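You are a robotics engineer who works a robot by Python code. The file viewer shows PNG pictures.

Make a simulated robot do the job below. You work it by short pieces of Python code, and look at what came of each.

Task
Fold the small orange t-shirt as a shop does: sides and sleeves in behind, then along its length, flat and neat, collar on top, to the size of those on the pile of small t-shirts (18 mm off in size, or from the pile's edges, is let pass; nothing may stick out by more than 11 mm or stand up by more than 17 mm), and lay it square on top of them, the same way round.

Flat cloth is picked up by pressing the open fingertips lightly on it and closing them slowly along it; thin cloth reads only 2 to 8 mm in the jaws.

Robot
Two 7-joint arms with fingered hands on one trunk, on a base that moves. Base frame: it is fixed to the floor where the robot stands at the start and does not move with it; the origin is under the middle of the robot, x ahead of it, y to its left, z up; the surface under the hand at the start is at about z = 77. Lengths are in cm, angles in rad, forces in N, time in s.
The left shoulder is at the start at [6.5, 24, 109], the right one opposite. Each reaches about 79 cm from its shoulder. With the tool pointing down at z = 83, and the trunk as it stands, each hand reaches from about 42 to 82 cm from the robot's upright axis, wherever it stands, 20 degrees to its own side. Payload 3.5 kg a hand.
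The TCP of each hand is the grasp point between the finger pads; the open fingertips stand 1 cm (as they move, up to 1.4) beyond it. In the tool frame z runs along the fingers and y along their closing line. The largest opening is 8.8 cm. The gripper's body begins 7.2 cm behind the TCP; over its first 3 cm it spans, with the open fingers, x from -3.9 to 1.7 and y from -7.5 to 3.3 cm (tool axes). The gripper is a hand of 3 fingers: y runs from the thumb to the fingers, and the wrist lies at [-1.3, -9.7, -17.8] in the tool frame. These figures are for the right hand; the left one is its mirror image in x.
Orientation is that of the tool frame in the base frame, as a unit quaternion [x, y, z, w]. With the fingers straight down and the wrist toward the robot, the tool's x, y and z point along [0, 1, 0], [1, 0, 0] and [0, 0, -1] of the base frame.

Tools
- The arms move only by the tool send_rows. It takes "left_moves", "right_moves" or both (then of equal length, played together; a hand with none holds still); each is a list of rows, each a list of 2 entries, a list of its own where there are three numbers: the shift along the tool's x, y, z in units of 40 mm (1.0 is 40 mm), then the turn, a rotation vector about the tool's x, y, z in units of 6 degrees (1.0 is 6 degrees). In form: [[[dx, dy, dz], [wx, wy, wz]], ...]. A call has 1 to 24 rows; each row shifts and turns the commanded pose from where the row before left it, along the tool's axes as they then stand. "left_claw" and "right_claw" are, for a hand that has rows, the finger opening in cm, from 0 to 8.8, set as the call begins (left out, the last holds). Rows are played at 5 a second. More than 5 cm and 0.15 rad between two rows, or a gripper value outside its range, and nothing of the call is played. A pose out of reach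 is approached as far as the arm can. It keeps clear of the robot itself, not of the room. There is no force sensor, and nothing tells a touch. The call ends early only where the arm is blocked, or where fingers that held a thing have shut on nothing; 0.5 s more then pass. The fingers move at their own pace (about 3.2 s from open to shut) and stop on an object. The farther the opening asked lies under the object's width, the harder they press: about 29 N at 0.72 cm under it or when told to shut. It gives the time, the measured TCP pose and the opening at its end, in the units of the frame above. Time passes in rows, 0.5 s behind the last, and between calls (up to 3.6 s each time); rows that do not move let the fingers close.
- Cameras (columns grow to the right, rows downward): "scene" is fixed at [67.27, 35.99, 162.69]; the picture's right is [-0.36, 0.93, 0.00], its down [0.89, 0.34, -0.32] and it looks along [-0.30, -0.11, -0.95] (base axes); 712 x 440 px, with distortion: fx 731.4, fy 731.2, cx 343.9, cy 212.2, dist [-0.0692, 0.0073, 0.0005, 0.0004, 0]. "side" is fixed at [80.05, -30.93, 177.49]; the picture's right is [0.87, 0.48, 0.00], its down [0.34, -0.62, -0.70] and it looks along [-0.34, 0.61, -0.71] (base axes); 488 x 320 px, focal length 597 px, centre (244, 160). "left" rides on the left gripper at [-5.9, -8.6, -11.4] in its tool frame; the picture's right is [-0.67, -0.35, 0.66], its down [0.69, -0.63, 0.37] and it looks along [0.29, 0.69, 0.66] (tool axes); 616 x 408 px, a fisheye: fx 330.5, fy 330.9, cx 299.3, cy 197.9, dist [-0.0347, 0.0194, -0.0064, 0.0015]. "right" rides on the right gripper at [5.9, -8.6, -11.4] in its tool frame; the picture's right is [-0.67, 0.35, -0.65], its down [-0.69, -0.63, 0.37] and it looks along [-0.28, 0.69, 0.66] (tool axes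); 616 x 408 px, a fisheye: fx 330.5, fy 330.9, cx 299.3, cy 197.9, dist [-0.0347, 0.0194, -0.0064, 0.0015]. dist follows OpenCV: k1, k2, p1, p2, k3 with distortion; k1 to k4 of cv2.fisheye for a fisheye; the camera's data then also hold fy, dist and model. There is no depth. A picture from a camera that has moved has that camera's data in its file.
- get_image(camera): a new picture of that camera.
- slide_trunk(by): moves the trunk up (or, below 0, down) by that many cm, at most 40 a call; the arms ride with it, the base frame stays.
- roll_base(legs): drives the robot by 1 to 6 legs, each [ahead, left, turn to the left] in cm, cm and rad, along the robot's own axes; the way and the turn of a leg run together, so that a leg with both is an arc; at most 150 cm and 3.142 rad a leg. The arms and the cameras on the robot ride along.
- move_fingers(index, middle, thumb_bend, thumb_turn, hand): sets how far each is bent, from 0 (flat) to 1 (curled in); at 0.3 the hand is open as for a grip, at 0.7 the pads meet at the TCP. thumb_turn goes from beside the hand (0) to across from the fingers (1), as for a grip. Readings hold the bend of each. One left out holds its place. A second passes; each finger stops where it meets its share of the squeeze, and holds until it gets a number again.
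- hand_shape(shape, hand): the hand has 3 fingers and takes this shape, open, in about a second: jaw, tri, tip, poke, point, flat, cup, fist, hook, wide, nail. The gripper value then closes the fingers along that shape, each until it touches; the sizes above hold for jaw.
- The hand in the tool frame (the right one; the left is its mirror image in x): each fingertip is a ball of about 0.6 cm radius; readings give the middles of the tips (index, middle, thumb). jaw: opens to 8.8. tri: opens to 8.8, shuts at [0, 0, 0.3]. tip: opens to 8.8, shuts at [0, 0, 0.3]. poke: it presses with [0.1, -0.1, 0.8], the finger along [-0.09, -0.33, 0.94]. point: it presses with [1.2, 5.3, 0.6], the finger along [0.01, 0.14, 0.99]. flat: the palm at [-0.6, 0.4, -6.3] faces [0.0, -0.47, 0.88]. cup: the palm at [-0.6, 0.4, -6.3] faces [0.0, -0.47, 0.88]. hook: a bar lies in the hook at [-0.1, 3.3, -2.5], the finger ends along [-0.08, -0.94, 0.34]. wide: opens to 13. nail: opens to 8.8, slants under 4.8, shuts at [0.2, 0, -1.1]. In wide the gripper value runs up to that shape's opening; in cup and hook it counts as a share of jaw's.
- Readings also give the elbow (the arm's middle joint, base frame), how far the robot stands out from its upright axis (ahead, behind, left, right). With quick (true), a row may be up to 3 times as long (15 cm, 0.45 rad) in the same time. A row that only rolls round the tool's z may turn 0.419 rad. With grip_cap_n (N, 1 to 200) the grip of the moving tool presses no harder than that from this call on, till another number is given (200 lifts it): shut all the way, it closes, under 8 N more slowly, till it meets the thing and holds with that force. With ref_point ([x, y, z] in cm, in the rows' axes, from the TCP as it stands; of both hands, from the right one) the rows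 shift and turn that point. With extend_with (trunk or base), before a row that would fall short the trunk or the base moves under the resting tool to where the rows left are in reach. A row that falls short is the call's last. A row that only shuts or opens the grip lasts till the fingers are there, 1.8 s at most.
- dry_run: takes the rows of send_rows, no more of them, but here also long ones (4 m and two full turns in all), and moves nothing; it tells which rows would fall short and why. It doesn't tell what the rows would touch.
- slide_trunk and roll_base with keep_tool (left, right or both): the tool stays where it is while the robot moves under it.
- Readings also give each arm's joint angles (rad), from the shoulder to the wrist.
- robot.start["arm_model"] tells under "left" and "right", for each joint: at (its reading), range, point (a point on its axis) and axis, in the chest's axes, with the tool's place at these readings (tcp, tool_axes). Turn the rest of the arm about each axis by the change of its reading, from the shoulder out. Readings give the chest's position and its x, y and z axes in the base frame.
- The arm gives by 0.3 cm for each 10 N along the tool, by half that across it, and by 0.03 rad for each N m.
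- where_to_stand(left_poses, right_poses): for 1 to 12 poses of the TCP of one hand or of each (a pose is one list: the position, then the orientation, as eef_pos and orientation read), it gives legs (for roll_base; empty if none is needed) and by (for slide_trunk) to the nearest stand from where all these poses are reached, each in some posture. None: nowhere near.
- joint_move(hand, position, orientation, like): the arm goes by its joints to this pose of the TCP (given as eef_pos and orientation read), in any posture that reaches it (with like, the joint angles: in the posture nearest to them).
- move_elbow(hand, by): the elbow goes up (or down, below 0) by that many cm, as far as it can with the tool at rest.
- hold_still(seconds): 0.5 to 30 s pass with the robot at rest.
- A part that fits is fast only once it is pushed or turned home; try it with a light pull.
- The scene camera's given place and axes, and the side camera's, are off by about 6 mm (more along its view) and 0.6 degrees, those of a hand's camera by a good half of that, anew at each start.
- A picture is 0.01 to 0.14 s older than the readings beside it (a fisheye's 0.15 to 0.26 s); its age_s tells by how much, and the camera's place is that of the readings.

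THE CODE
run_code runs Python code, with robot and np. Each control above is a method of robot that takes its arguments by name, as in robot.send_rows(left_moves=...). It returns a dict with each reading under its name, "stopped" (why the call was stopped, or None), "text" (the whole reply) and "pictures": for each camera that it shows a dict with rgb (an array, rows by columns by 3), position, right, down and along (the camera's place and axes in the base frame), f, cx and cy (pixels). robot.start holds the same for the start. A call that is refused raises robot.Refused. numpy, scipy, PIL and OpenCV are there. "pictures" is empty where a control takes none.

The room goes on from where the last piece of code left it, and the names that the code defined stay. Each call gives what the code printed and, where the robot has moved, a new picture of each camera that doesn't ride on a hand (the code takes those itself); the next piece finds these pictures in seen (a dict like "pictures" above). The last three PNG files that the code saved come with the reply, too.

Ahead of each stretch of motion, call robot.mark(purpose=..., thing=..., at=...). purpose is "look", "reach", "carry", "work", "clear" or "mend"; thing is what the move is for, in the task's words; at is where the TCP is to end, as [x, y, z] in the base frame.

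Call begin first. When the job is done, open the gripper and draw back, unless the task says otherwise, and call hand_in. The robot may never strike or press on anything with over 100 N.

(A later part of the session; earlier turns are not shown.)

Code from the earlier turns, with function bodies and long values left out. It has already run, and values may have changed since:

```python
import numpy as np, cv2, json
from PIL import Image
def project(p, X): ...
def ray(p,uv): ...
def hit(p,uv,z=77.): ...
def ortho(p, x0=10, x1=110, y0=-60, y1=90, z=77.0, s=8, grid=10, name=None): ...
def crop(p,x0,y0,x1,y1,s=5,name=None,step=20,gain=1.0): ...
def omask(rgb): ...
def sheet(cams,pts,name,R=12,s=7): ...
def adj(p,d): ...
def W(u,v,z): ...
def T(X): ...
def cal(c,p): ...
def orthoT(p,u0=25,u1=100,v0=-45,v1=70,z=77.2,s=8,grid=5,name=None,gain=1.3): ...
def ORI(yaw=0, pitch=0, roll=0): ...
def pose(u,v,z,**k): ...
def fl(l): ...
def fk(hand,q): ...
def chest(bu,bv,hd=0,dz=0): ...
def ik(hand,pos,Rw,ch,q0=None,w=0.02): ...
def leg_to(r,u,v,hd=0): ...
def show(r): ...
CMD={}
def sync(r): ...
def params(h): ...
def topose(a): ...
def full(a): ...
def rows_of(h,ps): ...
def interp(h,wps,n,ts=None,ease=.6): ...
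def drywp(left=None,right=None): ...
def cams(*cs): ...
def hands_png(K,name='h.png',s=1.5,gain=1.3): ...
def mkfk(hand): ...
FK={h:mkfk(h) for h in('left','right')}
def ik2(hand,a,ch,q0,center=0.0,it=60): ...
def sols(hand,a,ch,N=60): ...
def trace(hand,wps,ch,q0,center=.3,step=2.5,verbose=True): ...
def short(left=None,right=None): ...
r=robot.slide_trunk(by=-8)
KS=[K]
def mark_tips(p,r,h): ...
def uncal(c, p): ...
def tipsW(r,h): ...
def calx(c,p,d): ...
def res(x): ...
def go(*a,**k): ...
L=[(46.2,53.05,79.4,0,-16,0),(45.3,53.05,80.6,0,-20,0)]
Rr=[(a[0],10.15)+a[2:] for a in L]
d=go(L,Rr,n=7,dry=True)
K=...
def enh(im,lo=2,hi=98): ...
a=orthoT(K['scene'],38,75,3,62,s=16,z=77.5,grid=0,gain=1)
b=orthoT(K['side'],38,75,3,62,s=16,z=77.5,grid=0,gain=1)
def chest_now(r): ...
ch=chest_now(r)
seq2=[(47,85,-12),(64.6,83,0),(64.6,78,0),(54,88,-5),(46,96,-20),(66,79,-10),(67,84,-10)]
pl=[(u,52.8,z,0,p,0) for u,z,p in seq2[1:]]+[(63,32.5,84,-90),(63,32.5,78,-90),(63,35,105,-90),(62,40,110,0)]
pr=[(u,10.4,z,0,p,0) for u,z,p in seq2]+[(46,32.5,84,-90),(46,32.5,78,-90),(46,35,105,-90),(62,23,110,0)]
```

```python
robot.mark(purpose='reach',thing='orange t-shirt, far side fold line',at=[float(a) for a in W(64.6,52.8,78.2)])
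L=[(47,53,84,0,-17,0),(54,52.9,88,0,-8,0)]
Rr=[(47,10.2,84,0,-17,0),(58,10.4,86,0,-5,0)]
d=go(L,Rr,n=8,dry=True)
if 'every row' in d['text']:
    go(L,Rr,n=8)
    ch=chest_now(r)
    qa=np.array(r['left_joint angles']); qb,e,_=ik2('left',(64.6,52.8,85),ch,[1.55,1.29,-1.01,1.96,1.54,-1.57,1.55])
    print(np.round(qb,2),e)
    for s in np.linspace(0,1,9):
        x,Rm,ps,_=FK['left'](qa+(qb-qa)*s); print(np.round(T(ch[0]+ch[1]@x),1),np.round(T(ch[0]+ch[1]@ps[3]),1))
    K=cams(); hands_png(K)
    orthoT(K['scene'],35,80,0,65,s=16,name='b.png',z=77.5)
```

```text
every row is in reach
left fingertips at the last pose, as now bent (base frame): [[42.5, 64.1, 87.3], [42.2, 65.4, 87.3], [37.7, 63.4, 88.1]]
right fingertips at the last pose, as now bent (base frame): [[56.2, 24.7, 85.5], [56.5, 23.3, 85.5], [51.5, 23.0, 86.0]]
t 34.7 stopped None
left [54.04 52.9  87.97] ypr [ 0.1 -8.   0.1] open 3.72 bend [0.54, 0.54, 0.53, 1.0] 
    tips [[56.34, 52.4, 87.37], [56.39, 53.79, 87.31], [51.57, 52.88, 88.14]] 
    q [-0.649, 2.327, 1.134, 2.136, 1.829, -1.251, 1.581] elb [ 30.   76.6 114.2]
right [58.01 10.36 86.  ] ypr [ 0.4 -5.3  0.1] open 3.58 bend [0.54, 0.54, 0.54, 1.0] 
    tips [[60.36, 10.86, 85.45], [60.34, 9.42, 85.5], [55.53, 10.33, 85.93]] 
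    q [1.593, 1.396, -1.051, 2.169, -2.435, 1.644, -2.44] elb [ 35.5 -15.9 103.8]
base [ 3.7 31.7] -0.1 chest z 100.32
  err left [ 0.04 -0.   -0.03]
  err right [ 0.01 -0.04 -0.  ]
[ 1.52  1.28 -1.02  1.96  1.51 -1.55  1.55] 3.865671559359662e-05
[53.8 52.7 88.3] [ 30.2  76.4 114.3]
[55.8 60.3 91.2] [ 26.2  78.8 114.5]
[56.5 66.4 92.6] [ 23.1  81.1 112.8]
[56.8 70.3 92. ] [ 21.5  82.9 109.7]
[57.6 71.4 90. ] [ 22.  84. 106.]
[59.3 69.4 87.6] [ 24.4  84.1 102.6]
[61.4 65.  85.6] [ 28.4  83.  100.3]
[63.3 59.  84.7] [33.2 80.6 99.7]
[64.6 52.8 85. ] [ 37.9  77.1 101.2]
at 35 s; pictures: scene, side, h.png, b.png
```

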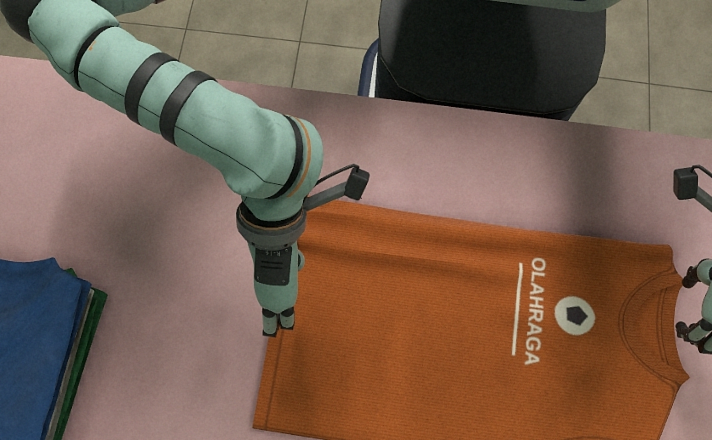

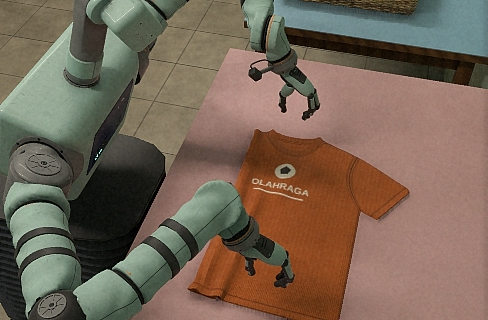

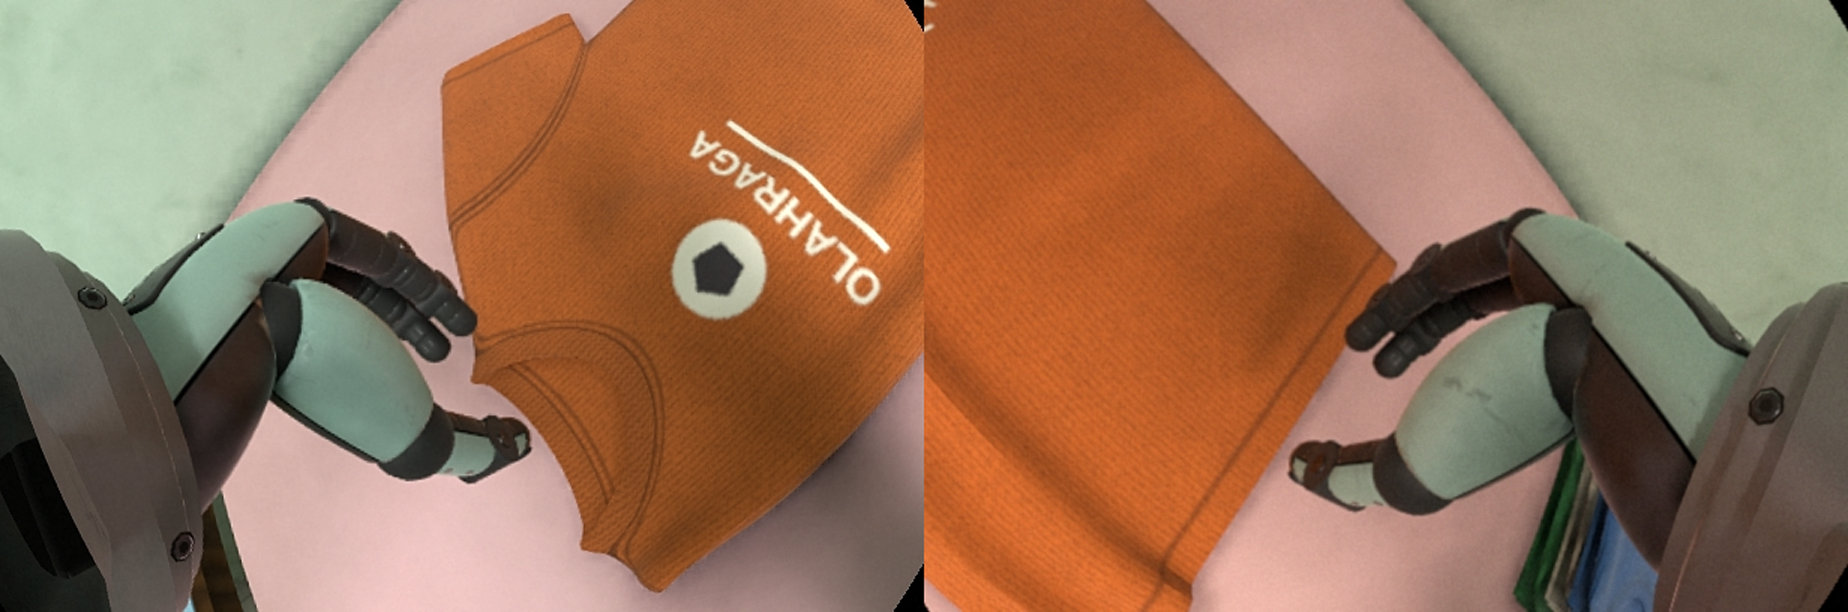

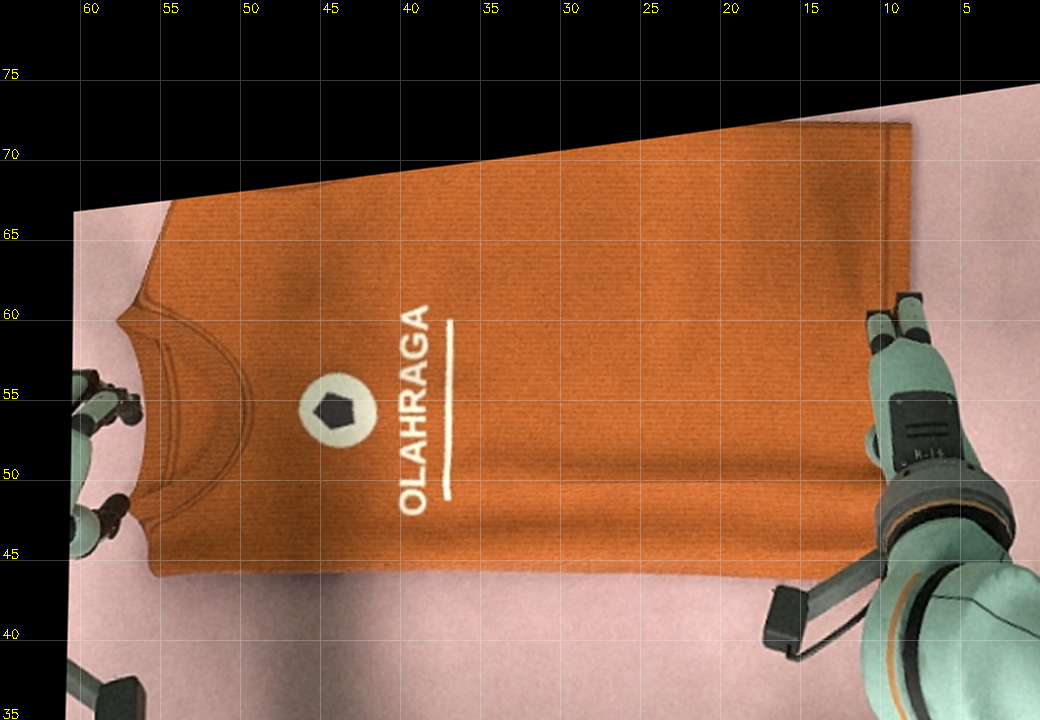

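```python
p=pose(64.9,52.7,85)
r=robot.joint_move(hand='left',position=[float(a) for a in p[:3]],orientation=[float(a) for a in p[3:]],like=[float(a) for a in qb]); show(r)
CMD['left']=topose(full(np.array([64.9,52.7,85.])))
L=[(64.9,52.7,81),(64.9,52.7,77.87)];Rr=[(64,10.55,81.5),(64.7,10.6,77.87)]
seq2=[(64.8,77.9,0),(63,77.9,0),(54,88,-5),(45,95,-25),(56,83.5,-35),(63,79.3,-15),(67,84,-10)]
print(short([(u,52.8,z,0,p,0) for u,z,p in seq2],[(u,10.4,z,0,p,0) for u,z,p in seq2]))
```

```text
t 38.1 stopped None
left [64.93 52.66 85.01] ypr [ 0.1 -0.2 -0.1] open 3.72 bend [0.54, 0.54, 0.53, 1.0] 
    tips [[67.29, 52.16, 84.73], [67.34, 53.55, 84.67], [62.46, 52.64, 84.85]] 
    q [1.531, 1.272, -1.009, 1.96, 1.52, -1.573, 1.566] elb [ 38.   77.2 101.1]
right [58.   10.38 85.99] ypr [ 0.4 -5.3  0.1] open 3.58 bend [0.54, 0.54, 0.54, 1.0] 
    tips [[60.35, 10.87, 85.44], [60.34, 9.43, 85.49], [55.52, 10.34, 85.92]] 
    q [1.599, 1.4, -1.054, 2.173, -2.431, 1.641, -2.436] elb [ 35.4 -16.  103.9]
base [ 3.7 31.7] -0.1 chest z 100.28
every row is in reach
at 38 s; pictures: scene, side
```

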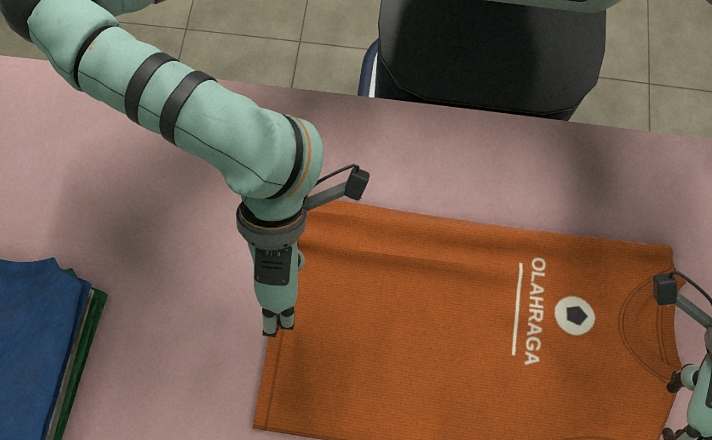

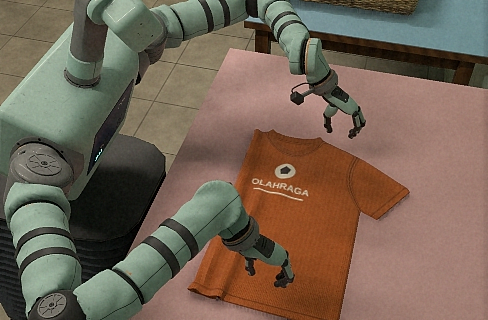

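```python
go(L,Rr,n=8,ease=.9)
K=cams('left','right'); hands_png(K)
```

```text
t 40.1 stopped None
left [64.9  52.72 78.15] ypr [ 0.1 -0.  -0.3] open 3.72 bend [0.54, 0.54, 0.53, 1.0] 
    tips [[67.26, 52.22, 77.88], [67.32, 53.61, 77.81], [62.58, 52.66, 77.96]] 
    q [1.386, 1.218, -1.042, 1.946, 1.312, -1.456, 1.571] elb [37.8 77.1 97.4]
right [64.71 10.65 78.13] ypr [0.1 0.1 0.4] open 3.6 bend [0.54, 0.54, 0.54, 1.0] 
    tips [[67.1, 11.14, 77.81], [67.08, 9.7, 77.85], [62.24, 10.62, 77.82]] 
    q [1.452, 1.232, -1.131, 1.955, -2.641, 1.408, -2.353] elb [ 38.  -14.1  98.7]
base [ 3.7 31.7] -0.1 chest z 100.33
  err left [-0.    0.02  0.28]
  err right [0.01 0.05 0.26]
at 40 s; pictures: scene, side, h.png
```

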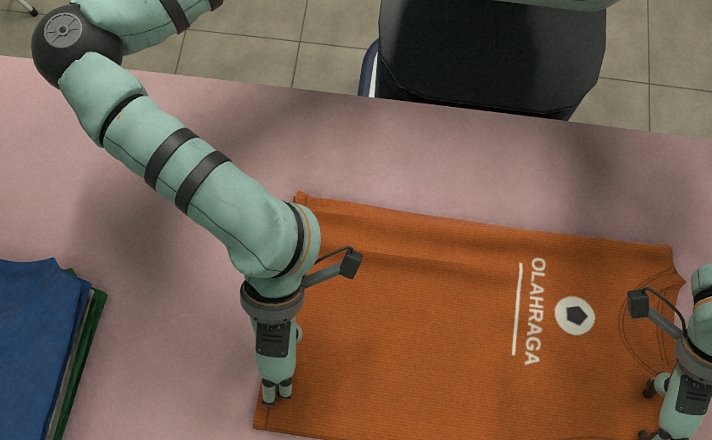

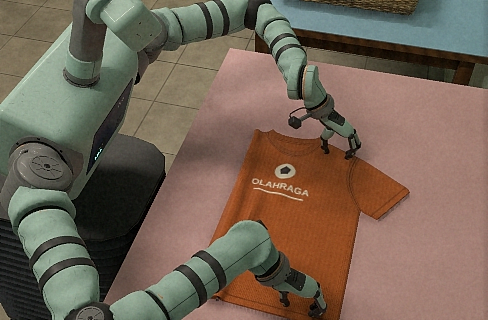

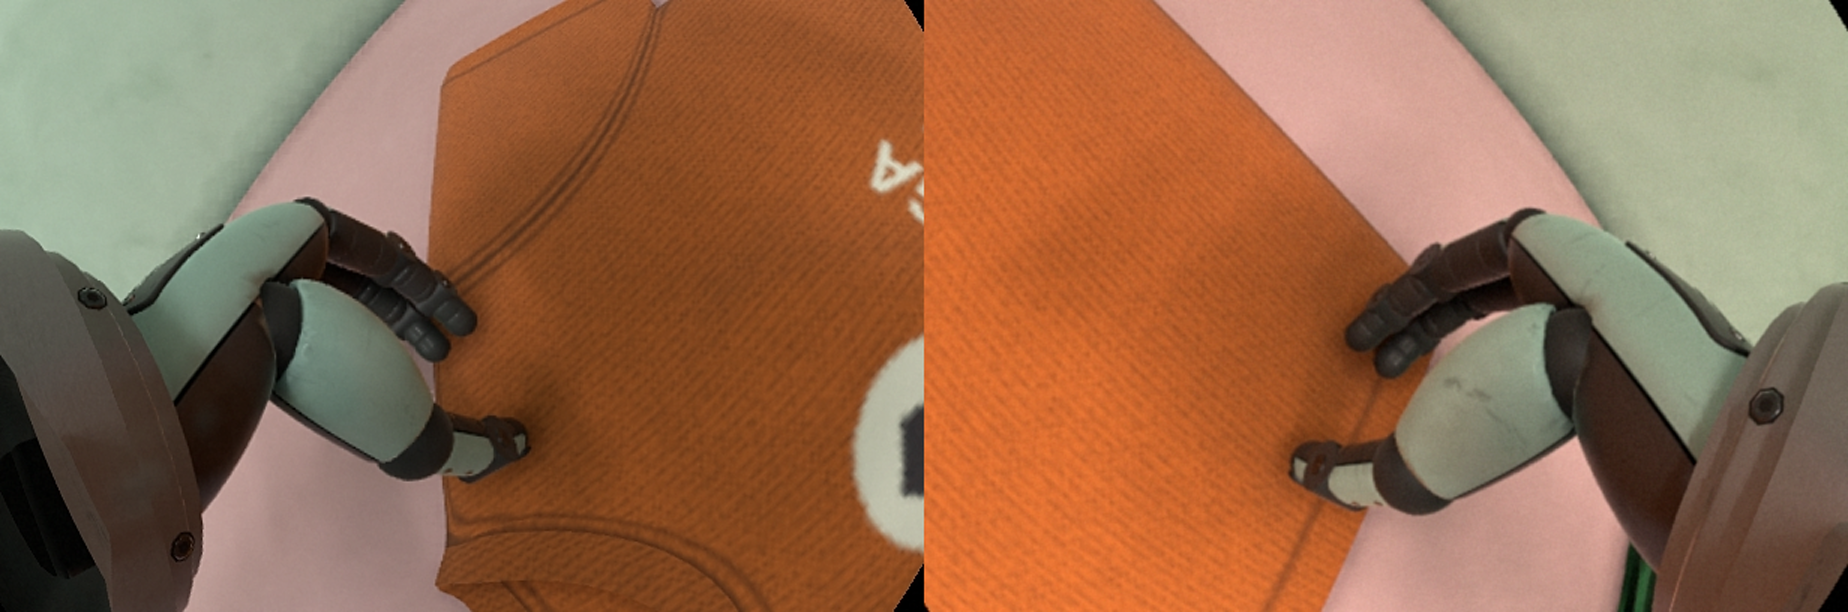

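```python
robot.mark(purpose='work',thing='orange t-shirt, far side folded in behind',at=[float(a) for a in W(62.6,52.8,79.3)])
go([(63.2,52.7,77.87)],[(63.0,10.6,77.87)],n=7,ease=0,hold=4,left_claw=0,right_claw=0)
K=cams(); hands_png(K)
crop(K['side'],170,60,470,320,4,'a.png',gain=1.4)
```

```text
t 42.7 stopped None
left [63.22 52.66 78.25] ypr [ 0.1 -0.  -0.2] open 0.0 bend [0.69, 0.71, 0.7, 1.0] 
    tips [[63.51, 52.06, 77.9], [63.44, 53.64, 77.86], [62.33, 52.65, 77.93]] 
    q [1.372, 1.251, -1.038, 2.019, 1.311, -1.475, 1.62] elb [37.2 77.8 97.7]
right [63.02 10.62 78.17] ypr [ 0.1 -0.   0.4] open 0.0 bend [0.68, 0.71, 0.7, 1.0] 
    tips [[63.36, 11.27, 77.77], [63.25, 9.74, 77.79], [62.39, 10.64, 77.92]] 
    q [1.443, 1.264, -1.131, 2.025, -2.656, 1.428, -2.32] elb [ 37.3 -14.7  98.9]
base [ 3.7 31.7] -0.1 chest z 100.3
  err left [ 0.02 -0.04  0.38]
  err right [0.02 0.02 0.3 ]
at 43 s; pictures: scene, side, h.png, a.png
```

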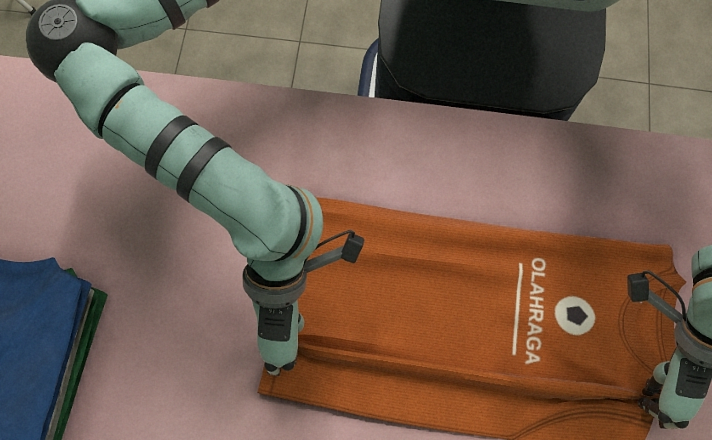

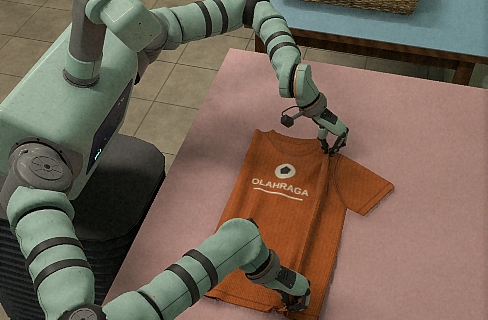

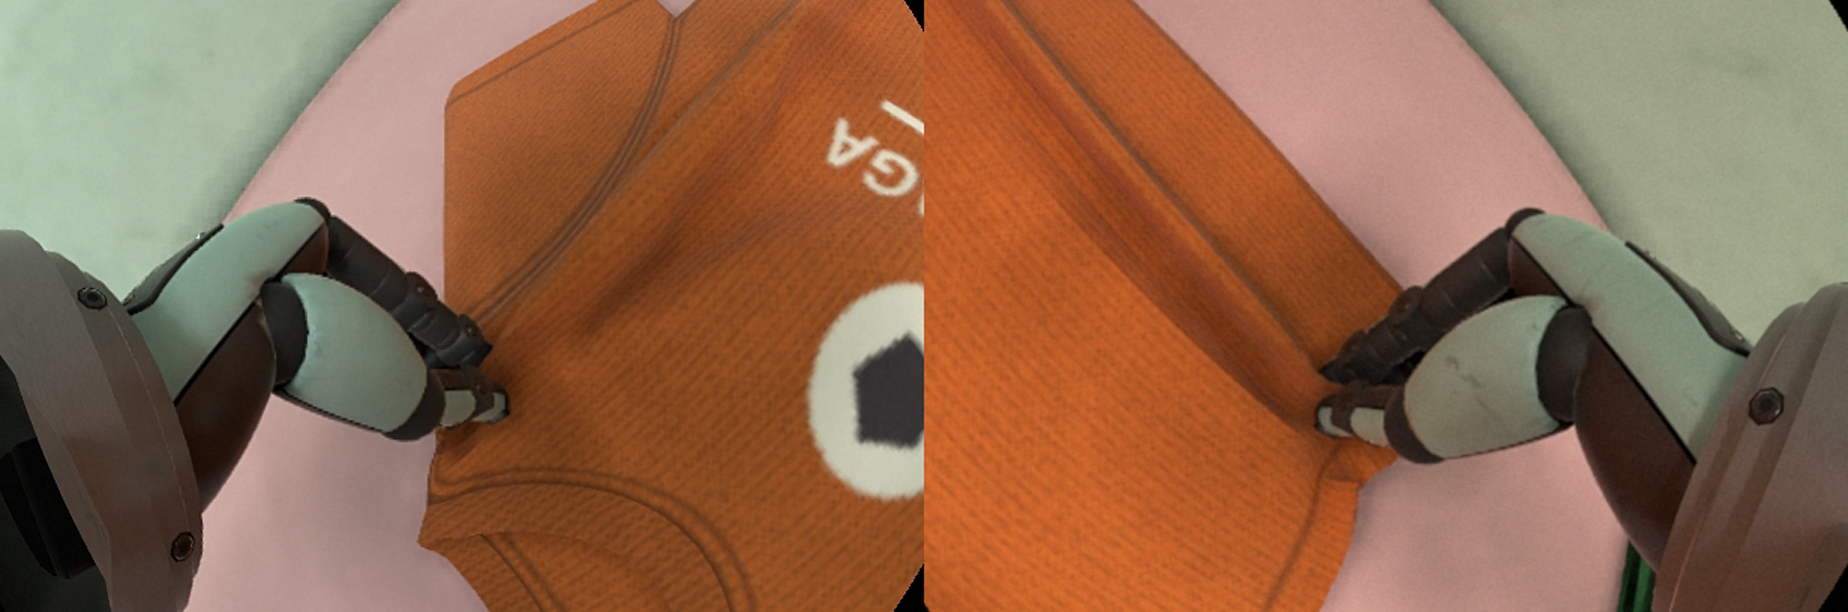

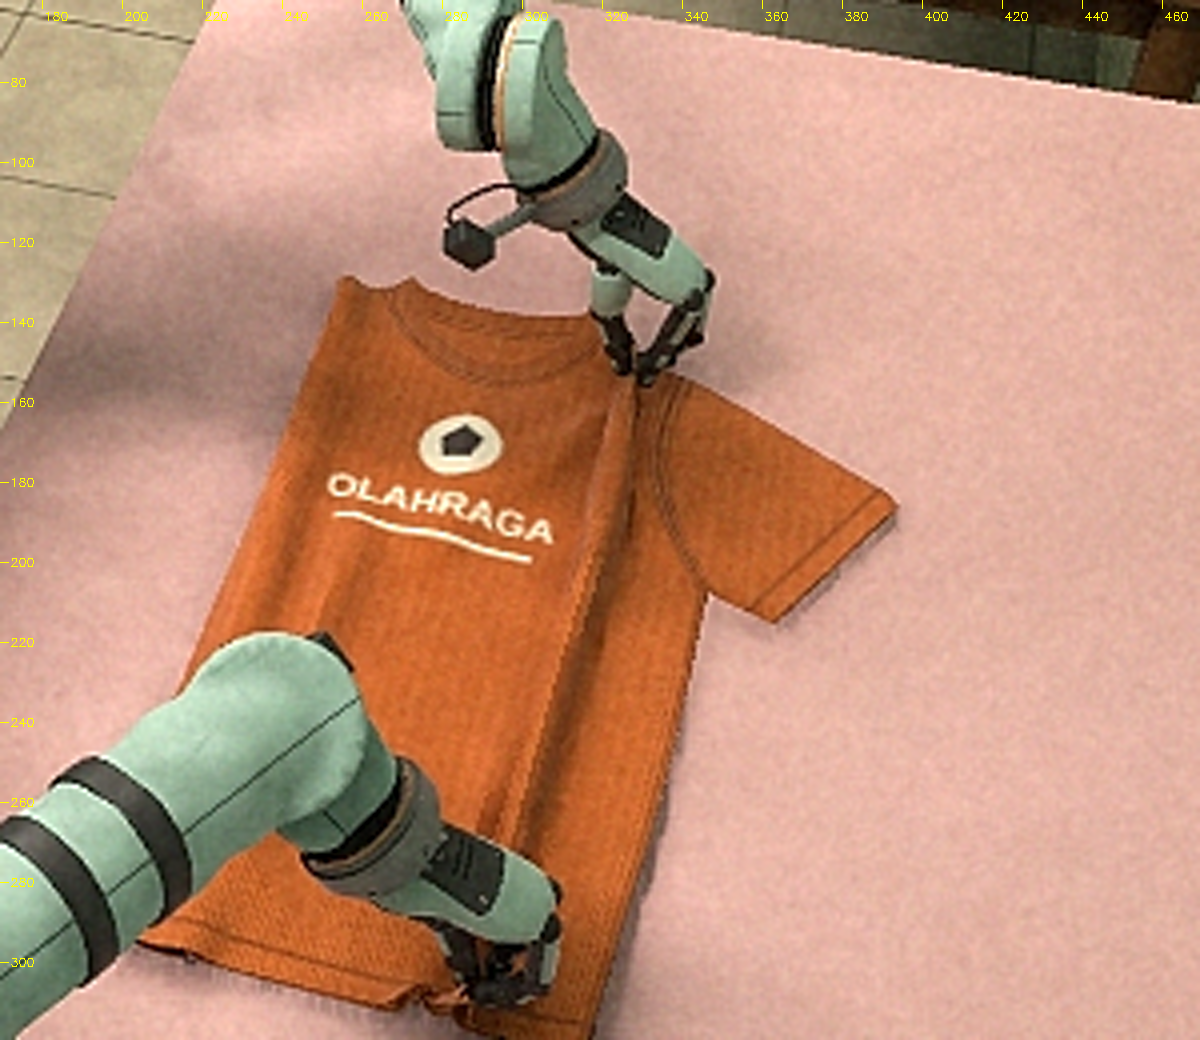

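```python
wp=[(62.6,79.6,0,.15),(59.6,84.1,-6,.35),(54.3,89.6,-14,.45),(50.3,93.1,-20,.45),(45,95,-27,.45)]
L=[(u+.1,52.7+s,z,0,p,0) for u,z,p,s in wp];Rr=[(u-.1,10.6-s,z,0,p,0) for u,z,p,s in wp]
d=go(L,Rr,n=20,dry=True)
if 'every row' in d['text']:
    go(L,Rr,n=20,ease=.6)
    K=cams(); KS.append(K); hands_png(K)
    crop(K['side'],130,50,430,320,4,'a.png',gain=1.4)
    crop(K['scene'],230,100,712,400,3,'b.png',gain=1.4)
```

```text
every row is in reach
left fingertips at the last pose, as now bent (base frame): [[31.7, 61.6, 94.5], [31.2, 63.2, 94.5], [30.6, 62.0, 95.1]]
right fingertips at the last pose, as now bent (base frame): [[41.3, 20.9, 94.6], [41.6, 19.4, 94.7], [40.7, 20.1, 95.1]]
t 47.4 stopped None
left [45.11 53.19 94.99] ypr [  0.2 -27.2   0.2] open 0.0 bend [0.7, 0.71, 0.7, 1.0] 
    tips [[45.08, 52.64, 94.57], [45.13, 54.17, 94.55], [44.13, 53.28, 95.18]] 
    q [1.932, 1.564, -1.059, 2.258, 2.567, -2.026, 1.868] elb [ 31.8  79.8 110.2]
right [45.03 10.06 95.02] ypr [  0.1 -26.9   0.2] open 0.0 bend [0.68, 0.71, 0.7, 1.0] 
    tips [[45.19, 10.61, 94.48], [45.07, 9.18, 94.58], [44.36, 10.08, 95.08]] 
    q [1.862, 1.536, -0.969, 2.258, -1.958, 2.066, -2.63] elb [ 32.3 -16.8 109.3]
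base [ 3.7 31.7] -0.1 chest z 100.28
  err left [ 0.01  0.04 -0.01]
  err right [ 0.13 -0.09  0.02]
at 48 s; pictures: scene, side, h.png, a.png, b.png
```

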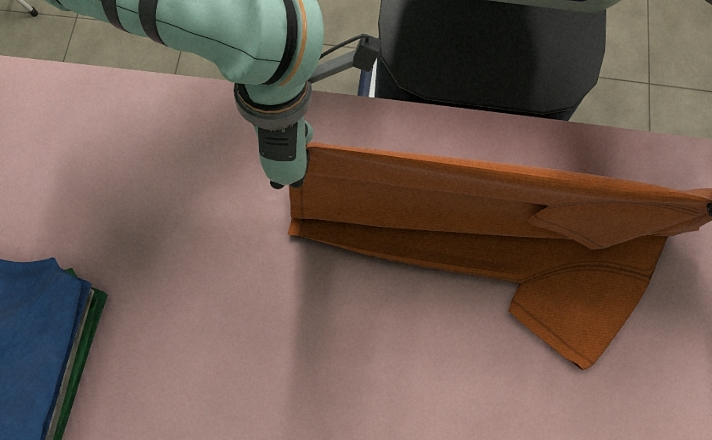

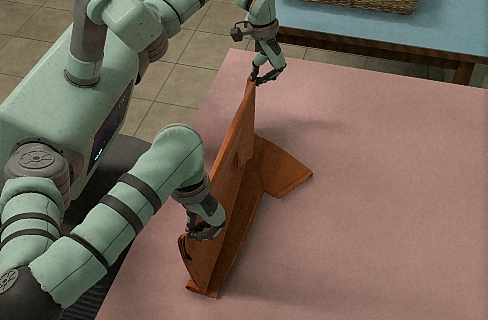

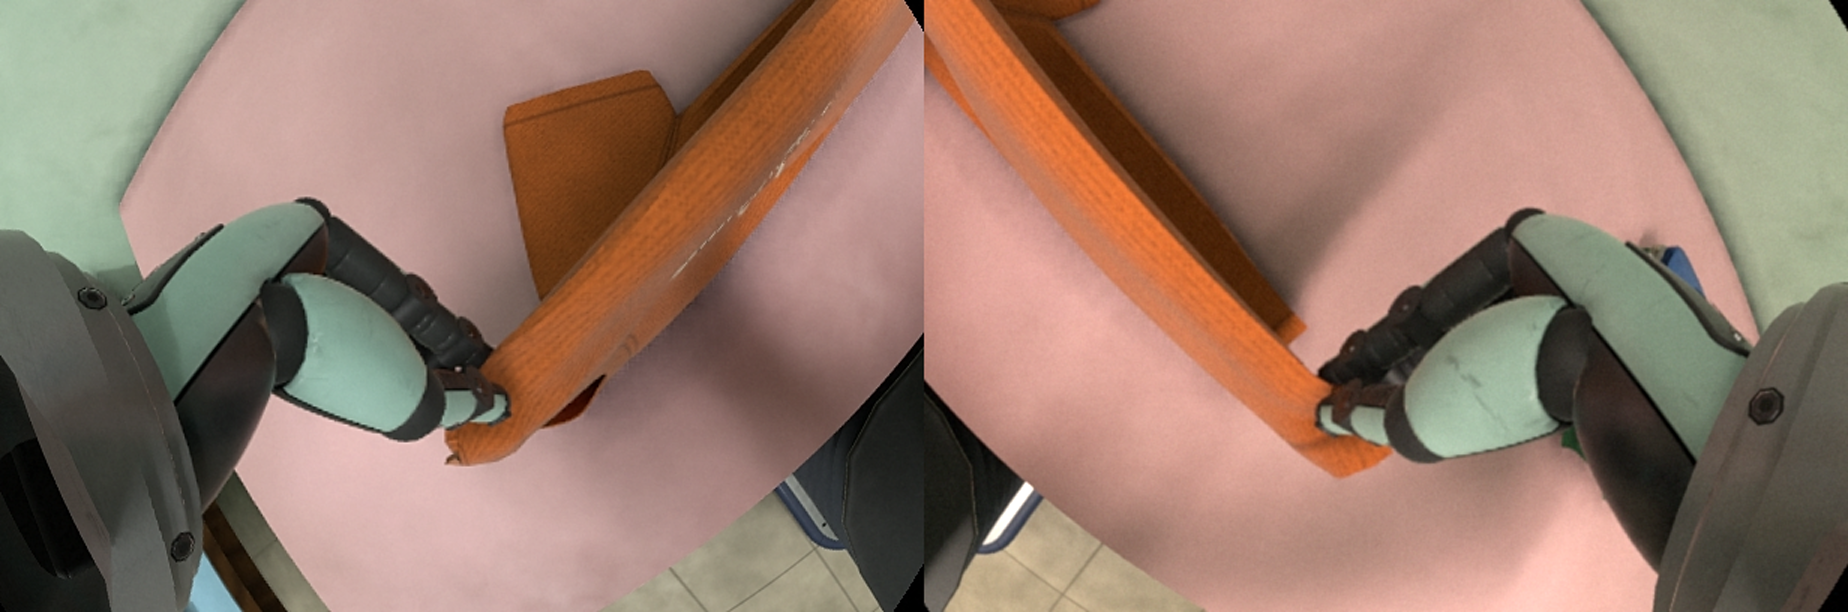

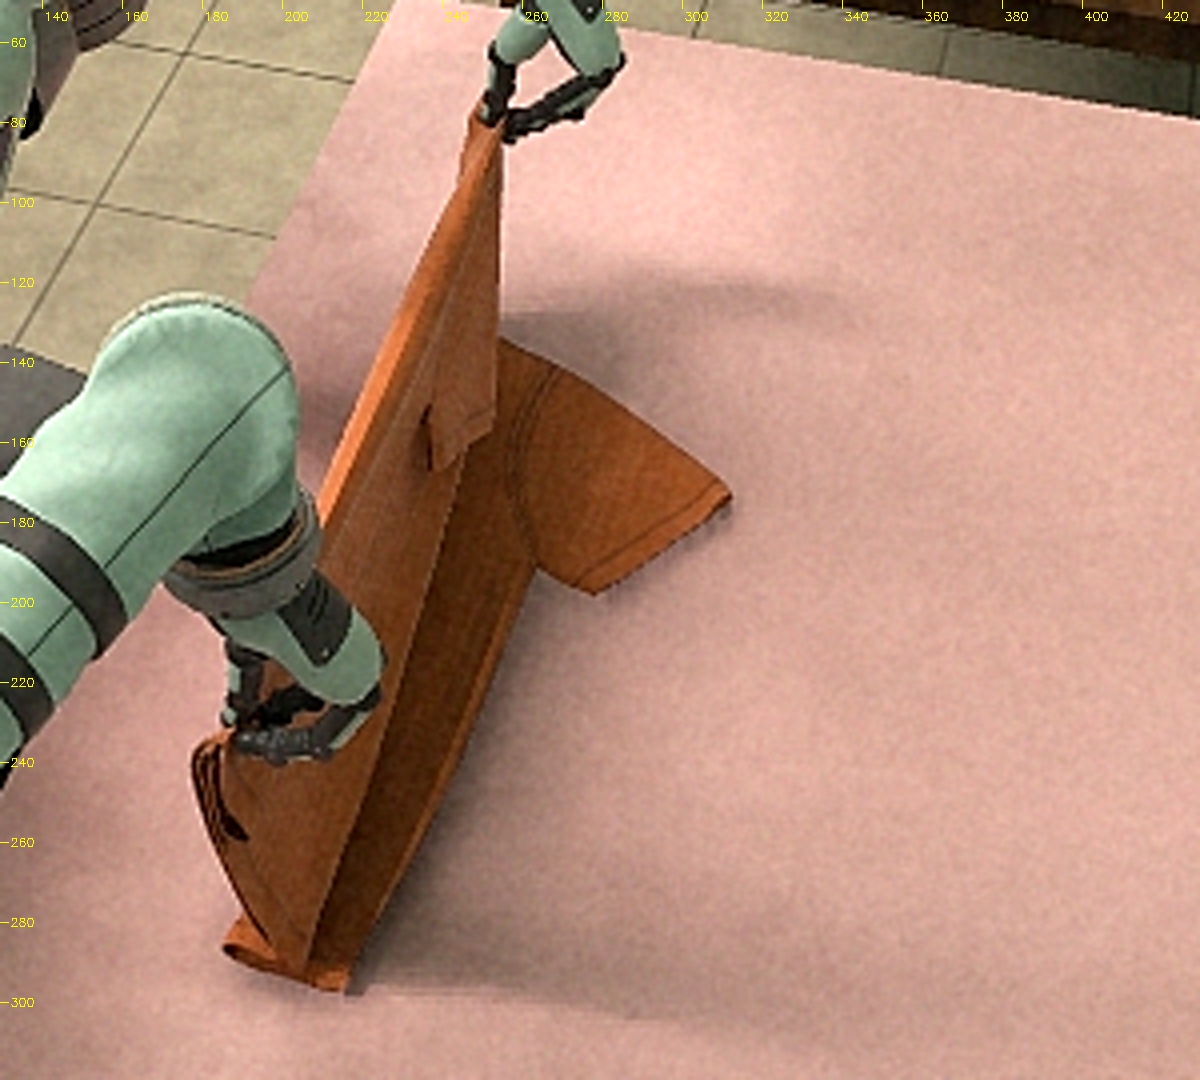

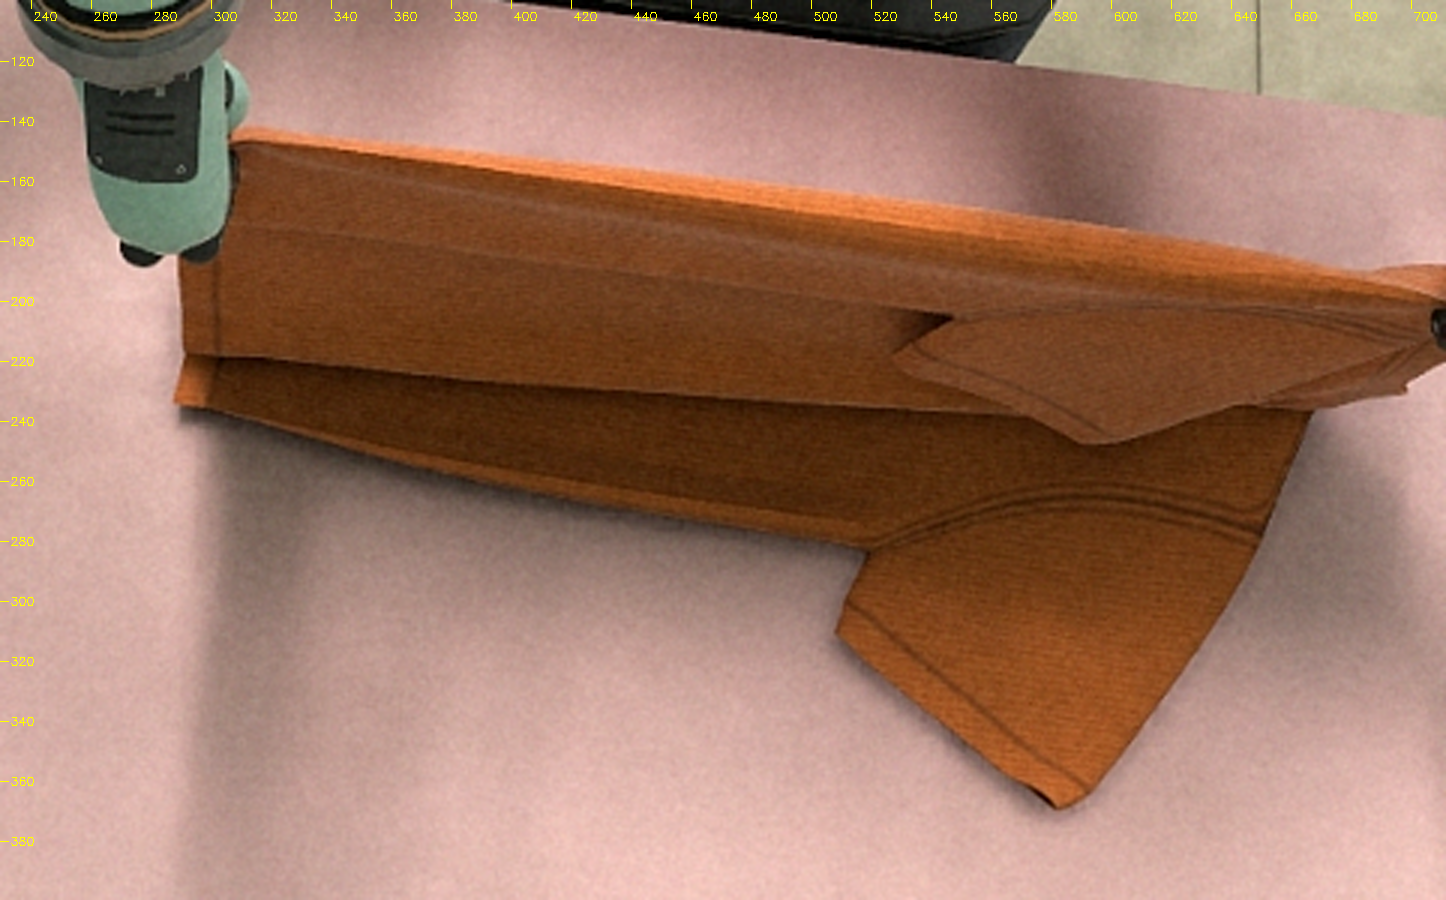

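```python
def tri(obs):
    A=np.zeros((3,3));b=np.zeros(3)
    for p,uv in obs:
        d=ray(p,uv)[0]; M=np.eye(3)-np.outer(d,d); A+=M; b+=M@p['position']
    X=np.linalg.solve(A,b)
    return np.round(T(X),2),[round(float(np.linalg.norm(project(p,X)-uv)),1) for p,uv in obs]
for n,a,b in[('tip',(594,247),(252.5,157.5)),('locorner',(530,222),(237,167)),('pit',(547,205),(237,151)),('sl1 tip',(582,368.5),(312,173.5)),('sl1 lo',(508,310),(278,198)),('pit1',(519,283),(263.5,191.5)),('hem1',(288,233),(216,297.5)),('page base hem',(291,217),(205,292))]:
    print(n,tri([(K['scene'],a),(K['side'],b)]))
orthoT(K['scene'],35,70,0,65,s=18,name='b.png',z=77.5,gain=1.8)
crop(K['side'],165,215,245,310,11,'a.png',gain=2,step=10)
```

```text
tip (array([46.13, 45.6 , 78.5 ]), [2.1, 1.1])
locorner (array([45.46, 36.52, 83.96]), [1.8, 0.9])
pit (array([45.03, 37.29, 88.17]), [0.6, 0.4])
sl1 tip (array([60.56, 45.02, 77.61]), [0.1, 0.0])
sl1 lo (array([54.76, 35.94, 77.44]), [0.1, 0.0])
pit1 (array([51.21, 37.08, 77.24]), [0.3, 0.1])
hem1 (array([49.04,  8.42, 77.64]), [0.9, 0.6])
page base hem (array([46.99,  8.55, 78.34]), [0.5, 0.3])
at 48 s; pictures: b.png, a.png
```

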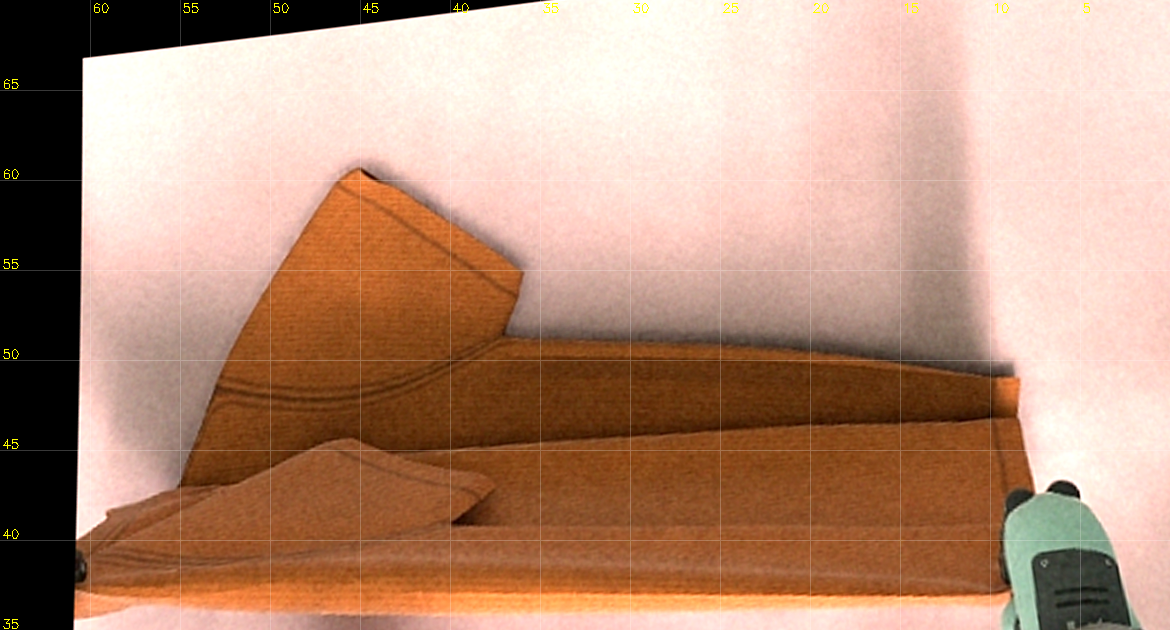

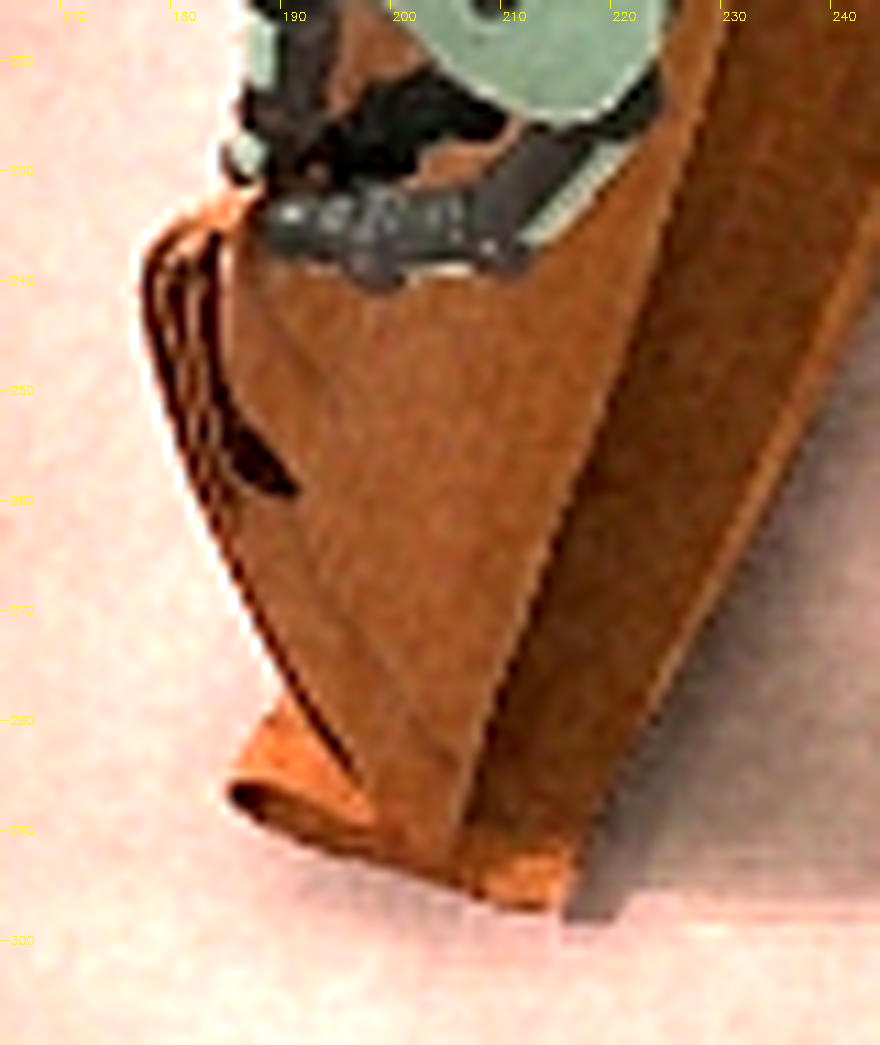

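```python
wp=[(45.6,94.0,-27,.45),(51,89.4,-28,.45),(56.3,84.7,-28,.45)]
L=[(u+.1,52.7+s,z,0,p,0) for u,z,p,s in wp];Rr=[(u-.1,10.6-s,z,0,p,0) for u,z,p,s in wp]
d=go(L,Rr,n=16,dry=True)
if 'every row' in d['text']:
    go(L,Rr,n=16,ease=.6)
    K=cams(); hands_png(K)
    crop(K['side'],170,80,400,320,5,'a.png',gain=1.6)
    crop(K['scene'],230,170,712,420,3,'b.png',gain=1.5)
```

```text
every row is in reach
left fingertips at the last pose, as now bent (base frame): [[42.6, 64.4, 84.2], [42.2, 65.8, 84.2], [41.5, 64.6, 84.9]]
right fingertips at the last pose, as now bent (base frame): [[52.3, 23.6, 84.2], [52.6, 22.1, 84.4], [51.7, 22.8, 84.8]]
t 52.0 stopped None
left [56.39 53.17 84.67] ypr [  0.1 -28.    0.2] open 0.0 bend [0.7, 0.71, 0.7, 1.0] 
    tips [[56.35, 52.62, 84.25], [56.4, 54.15, 84.23], [55.41, 53.25, 84.87]] 
    q [1.649, 1.3, -1.105, 1.915, 2.142, -1.861, 1.595] elb [ 37.9  76.9 103.6]
right [56.25 10.15 84.68] ypr [  0.3 -28.2   0.1] open 0.0 bend [0.68, 0.71, 0.7, 1.0] 
    tips [[56.4, 10.7, 84.14], [56.28, 9.27, 84.24], [55.58, 10.17, 84.76]] 
    q [1.656, 1.292, -1.112, 1.916, -2.175, 1.855, -2.721] elb [ 38.  -13.9 103.6]
base [ 3.7 31.7] -0.1 chest z 100.39
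  err left [-0.01  0.02 -0.03]
  err right [ 0.05 -0.   -0.02]
at 52 s; pictures: scene, side, h.png, a.png, b.png
```

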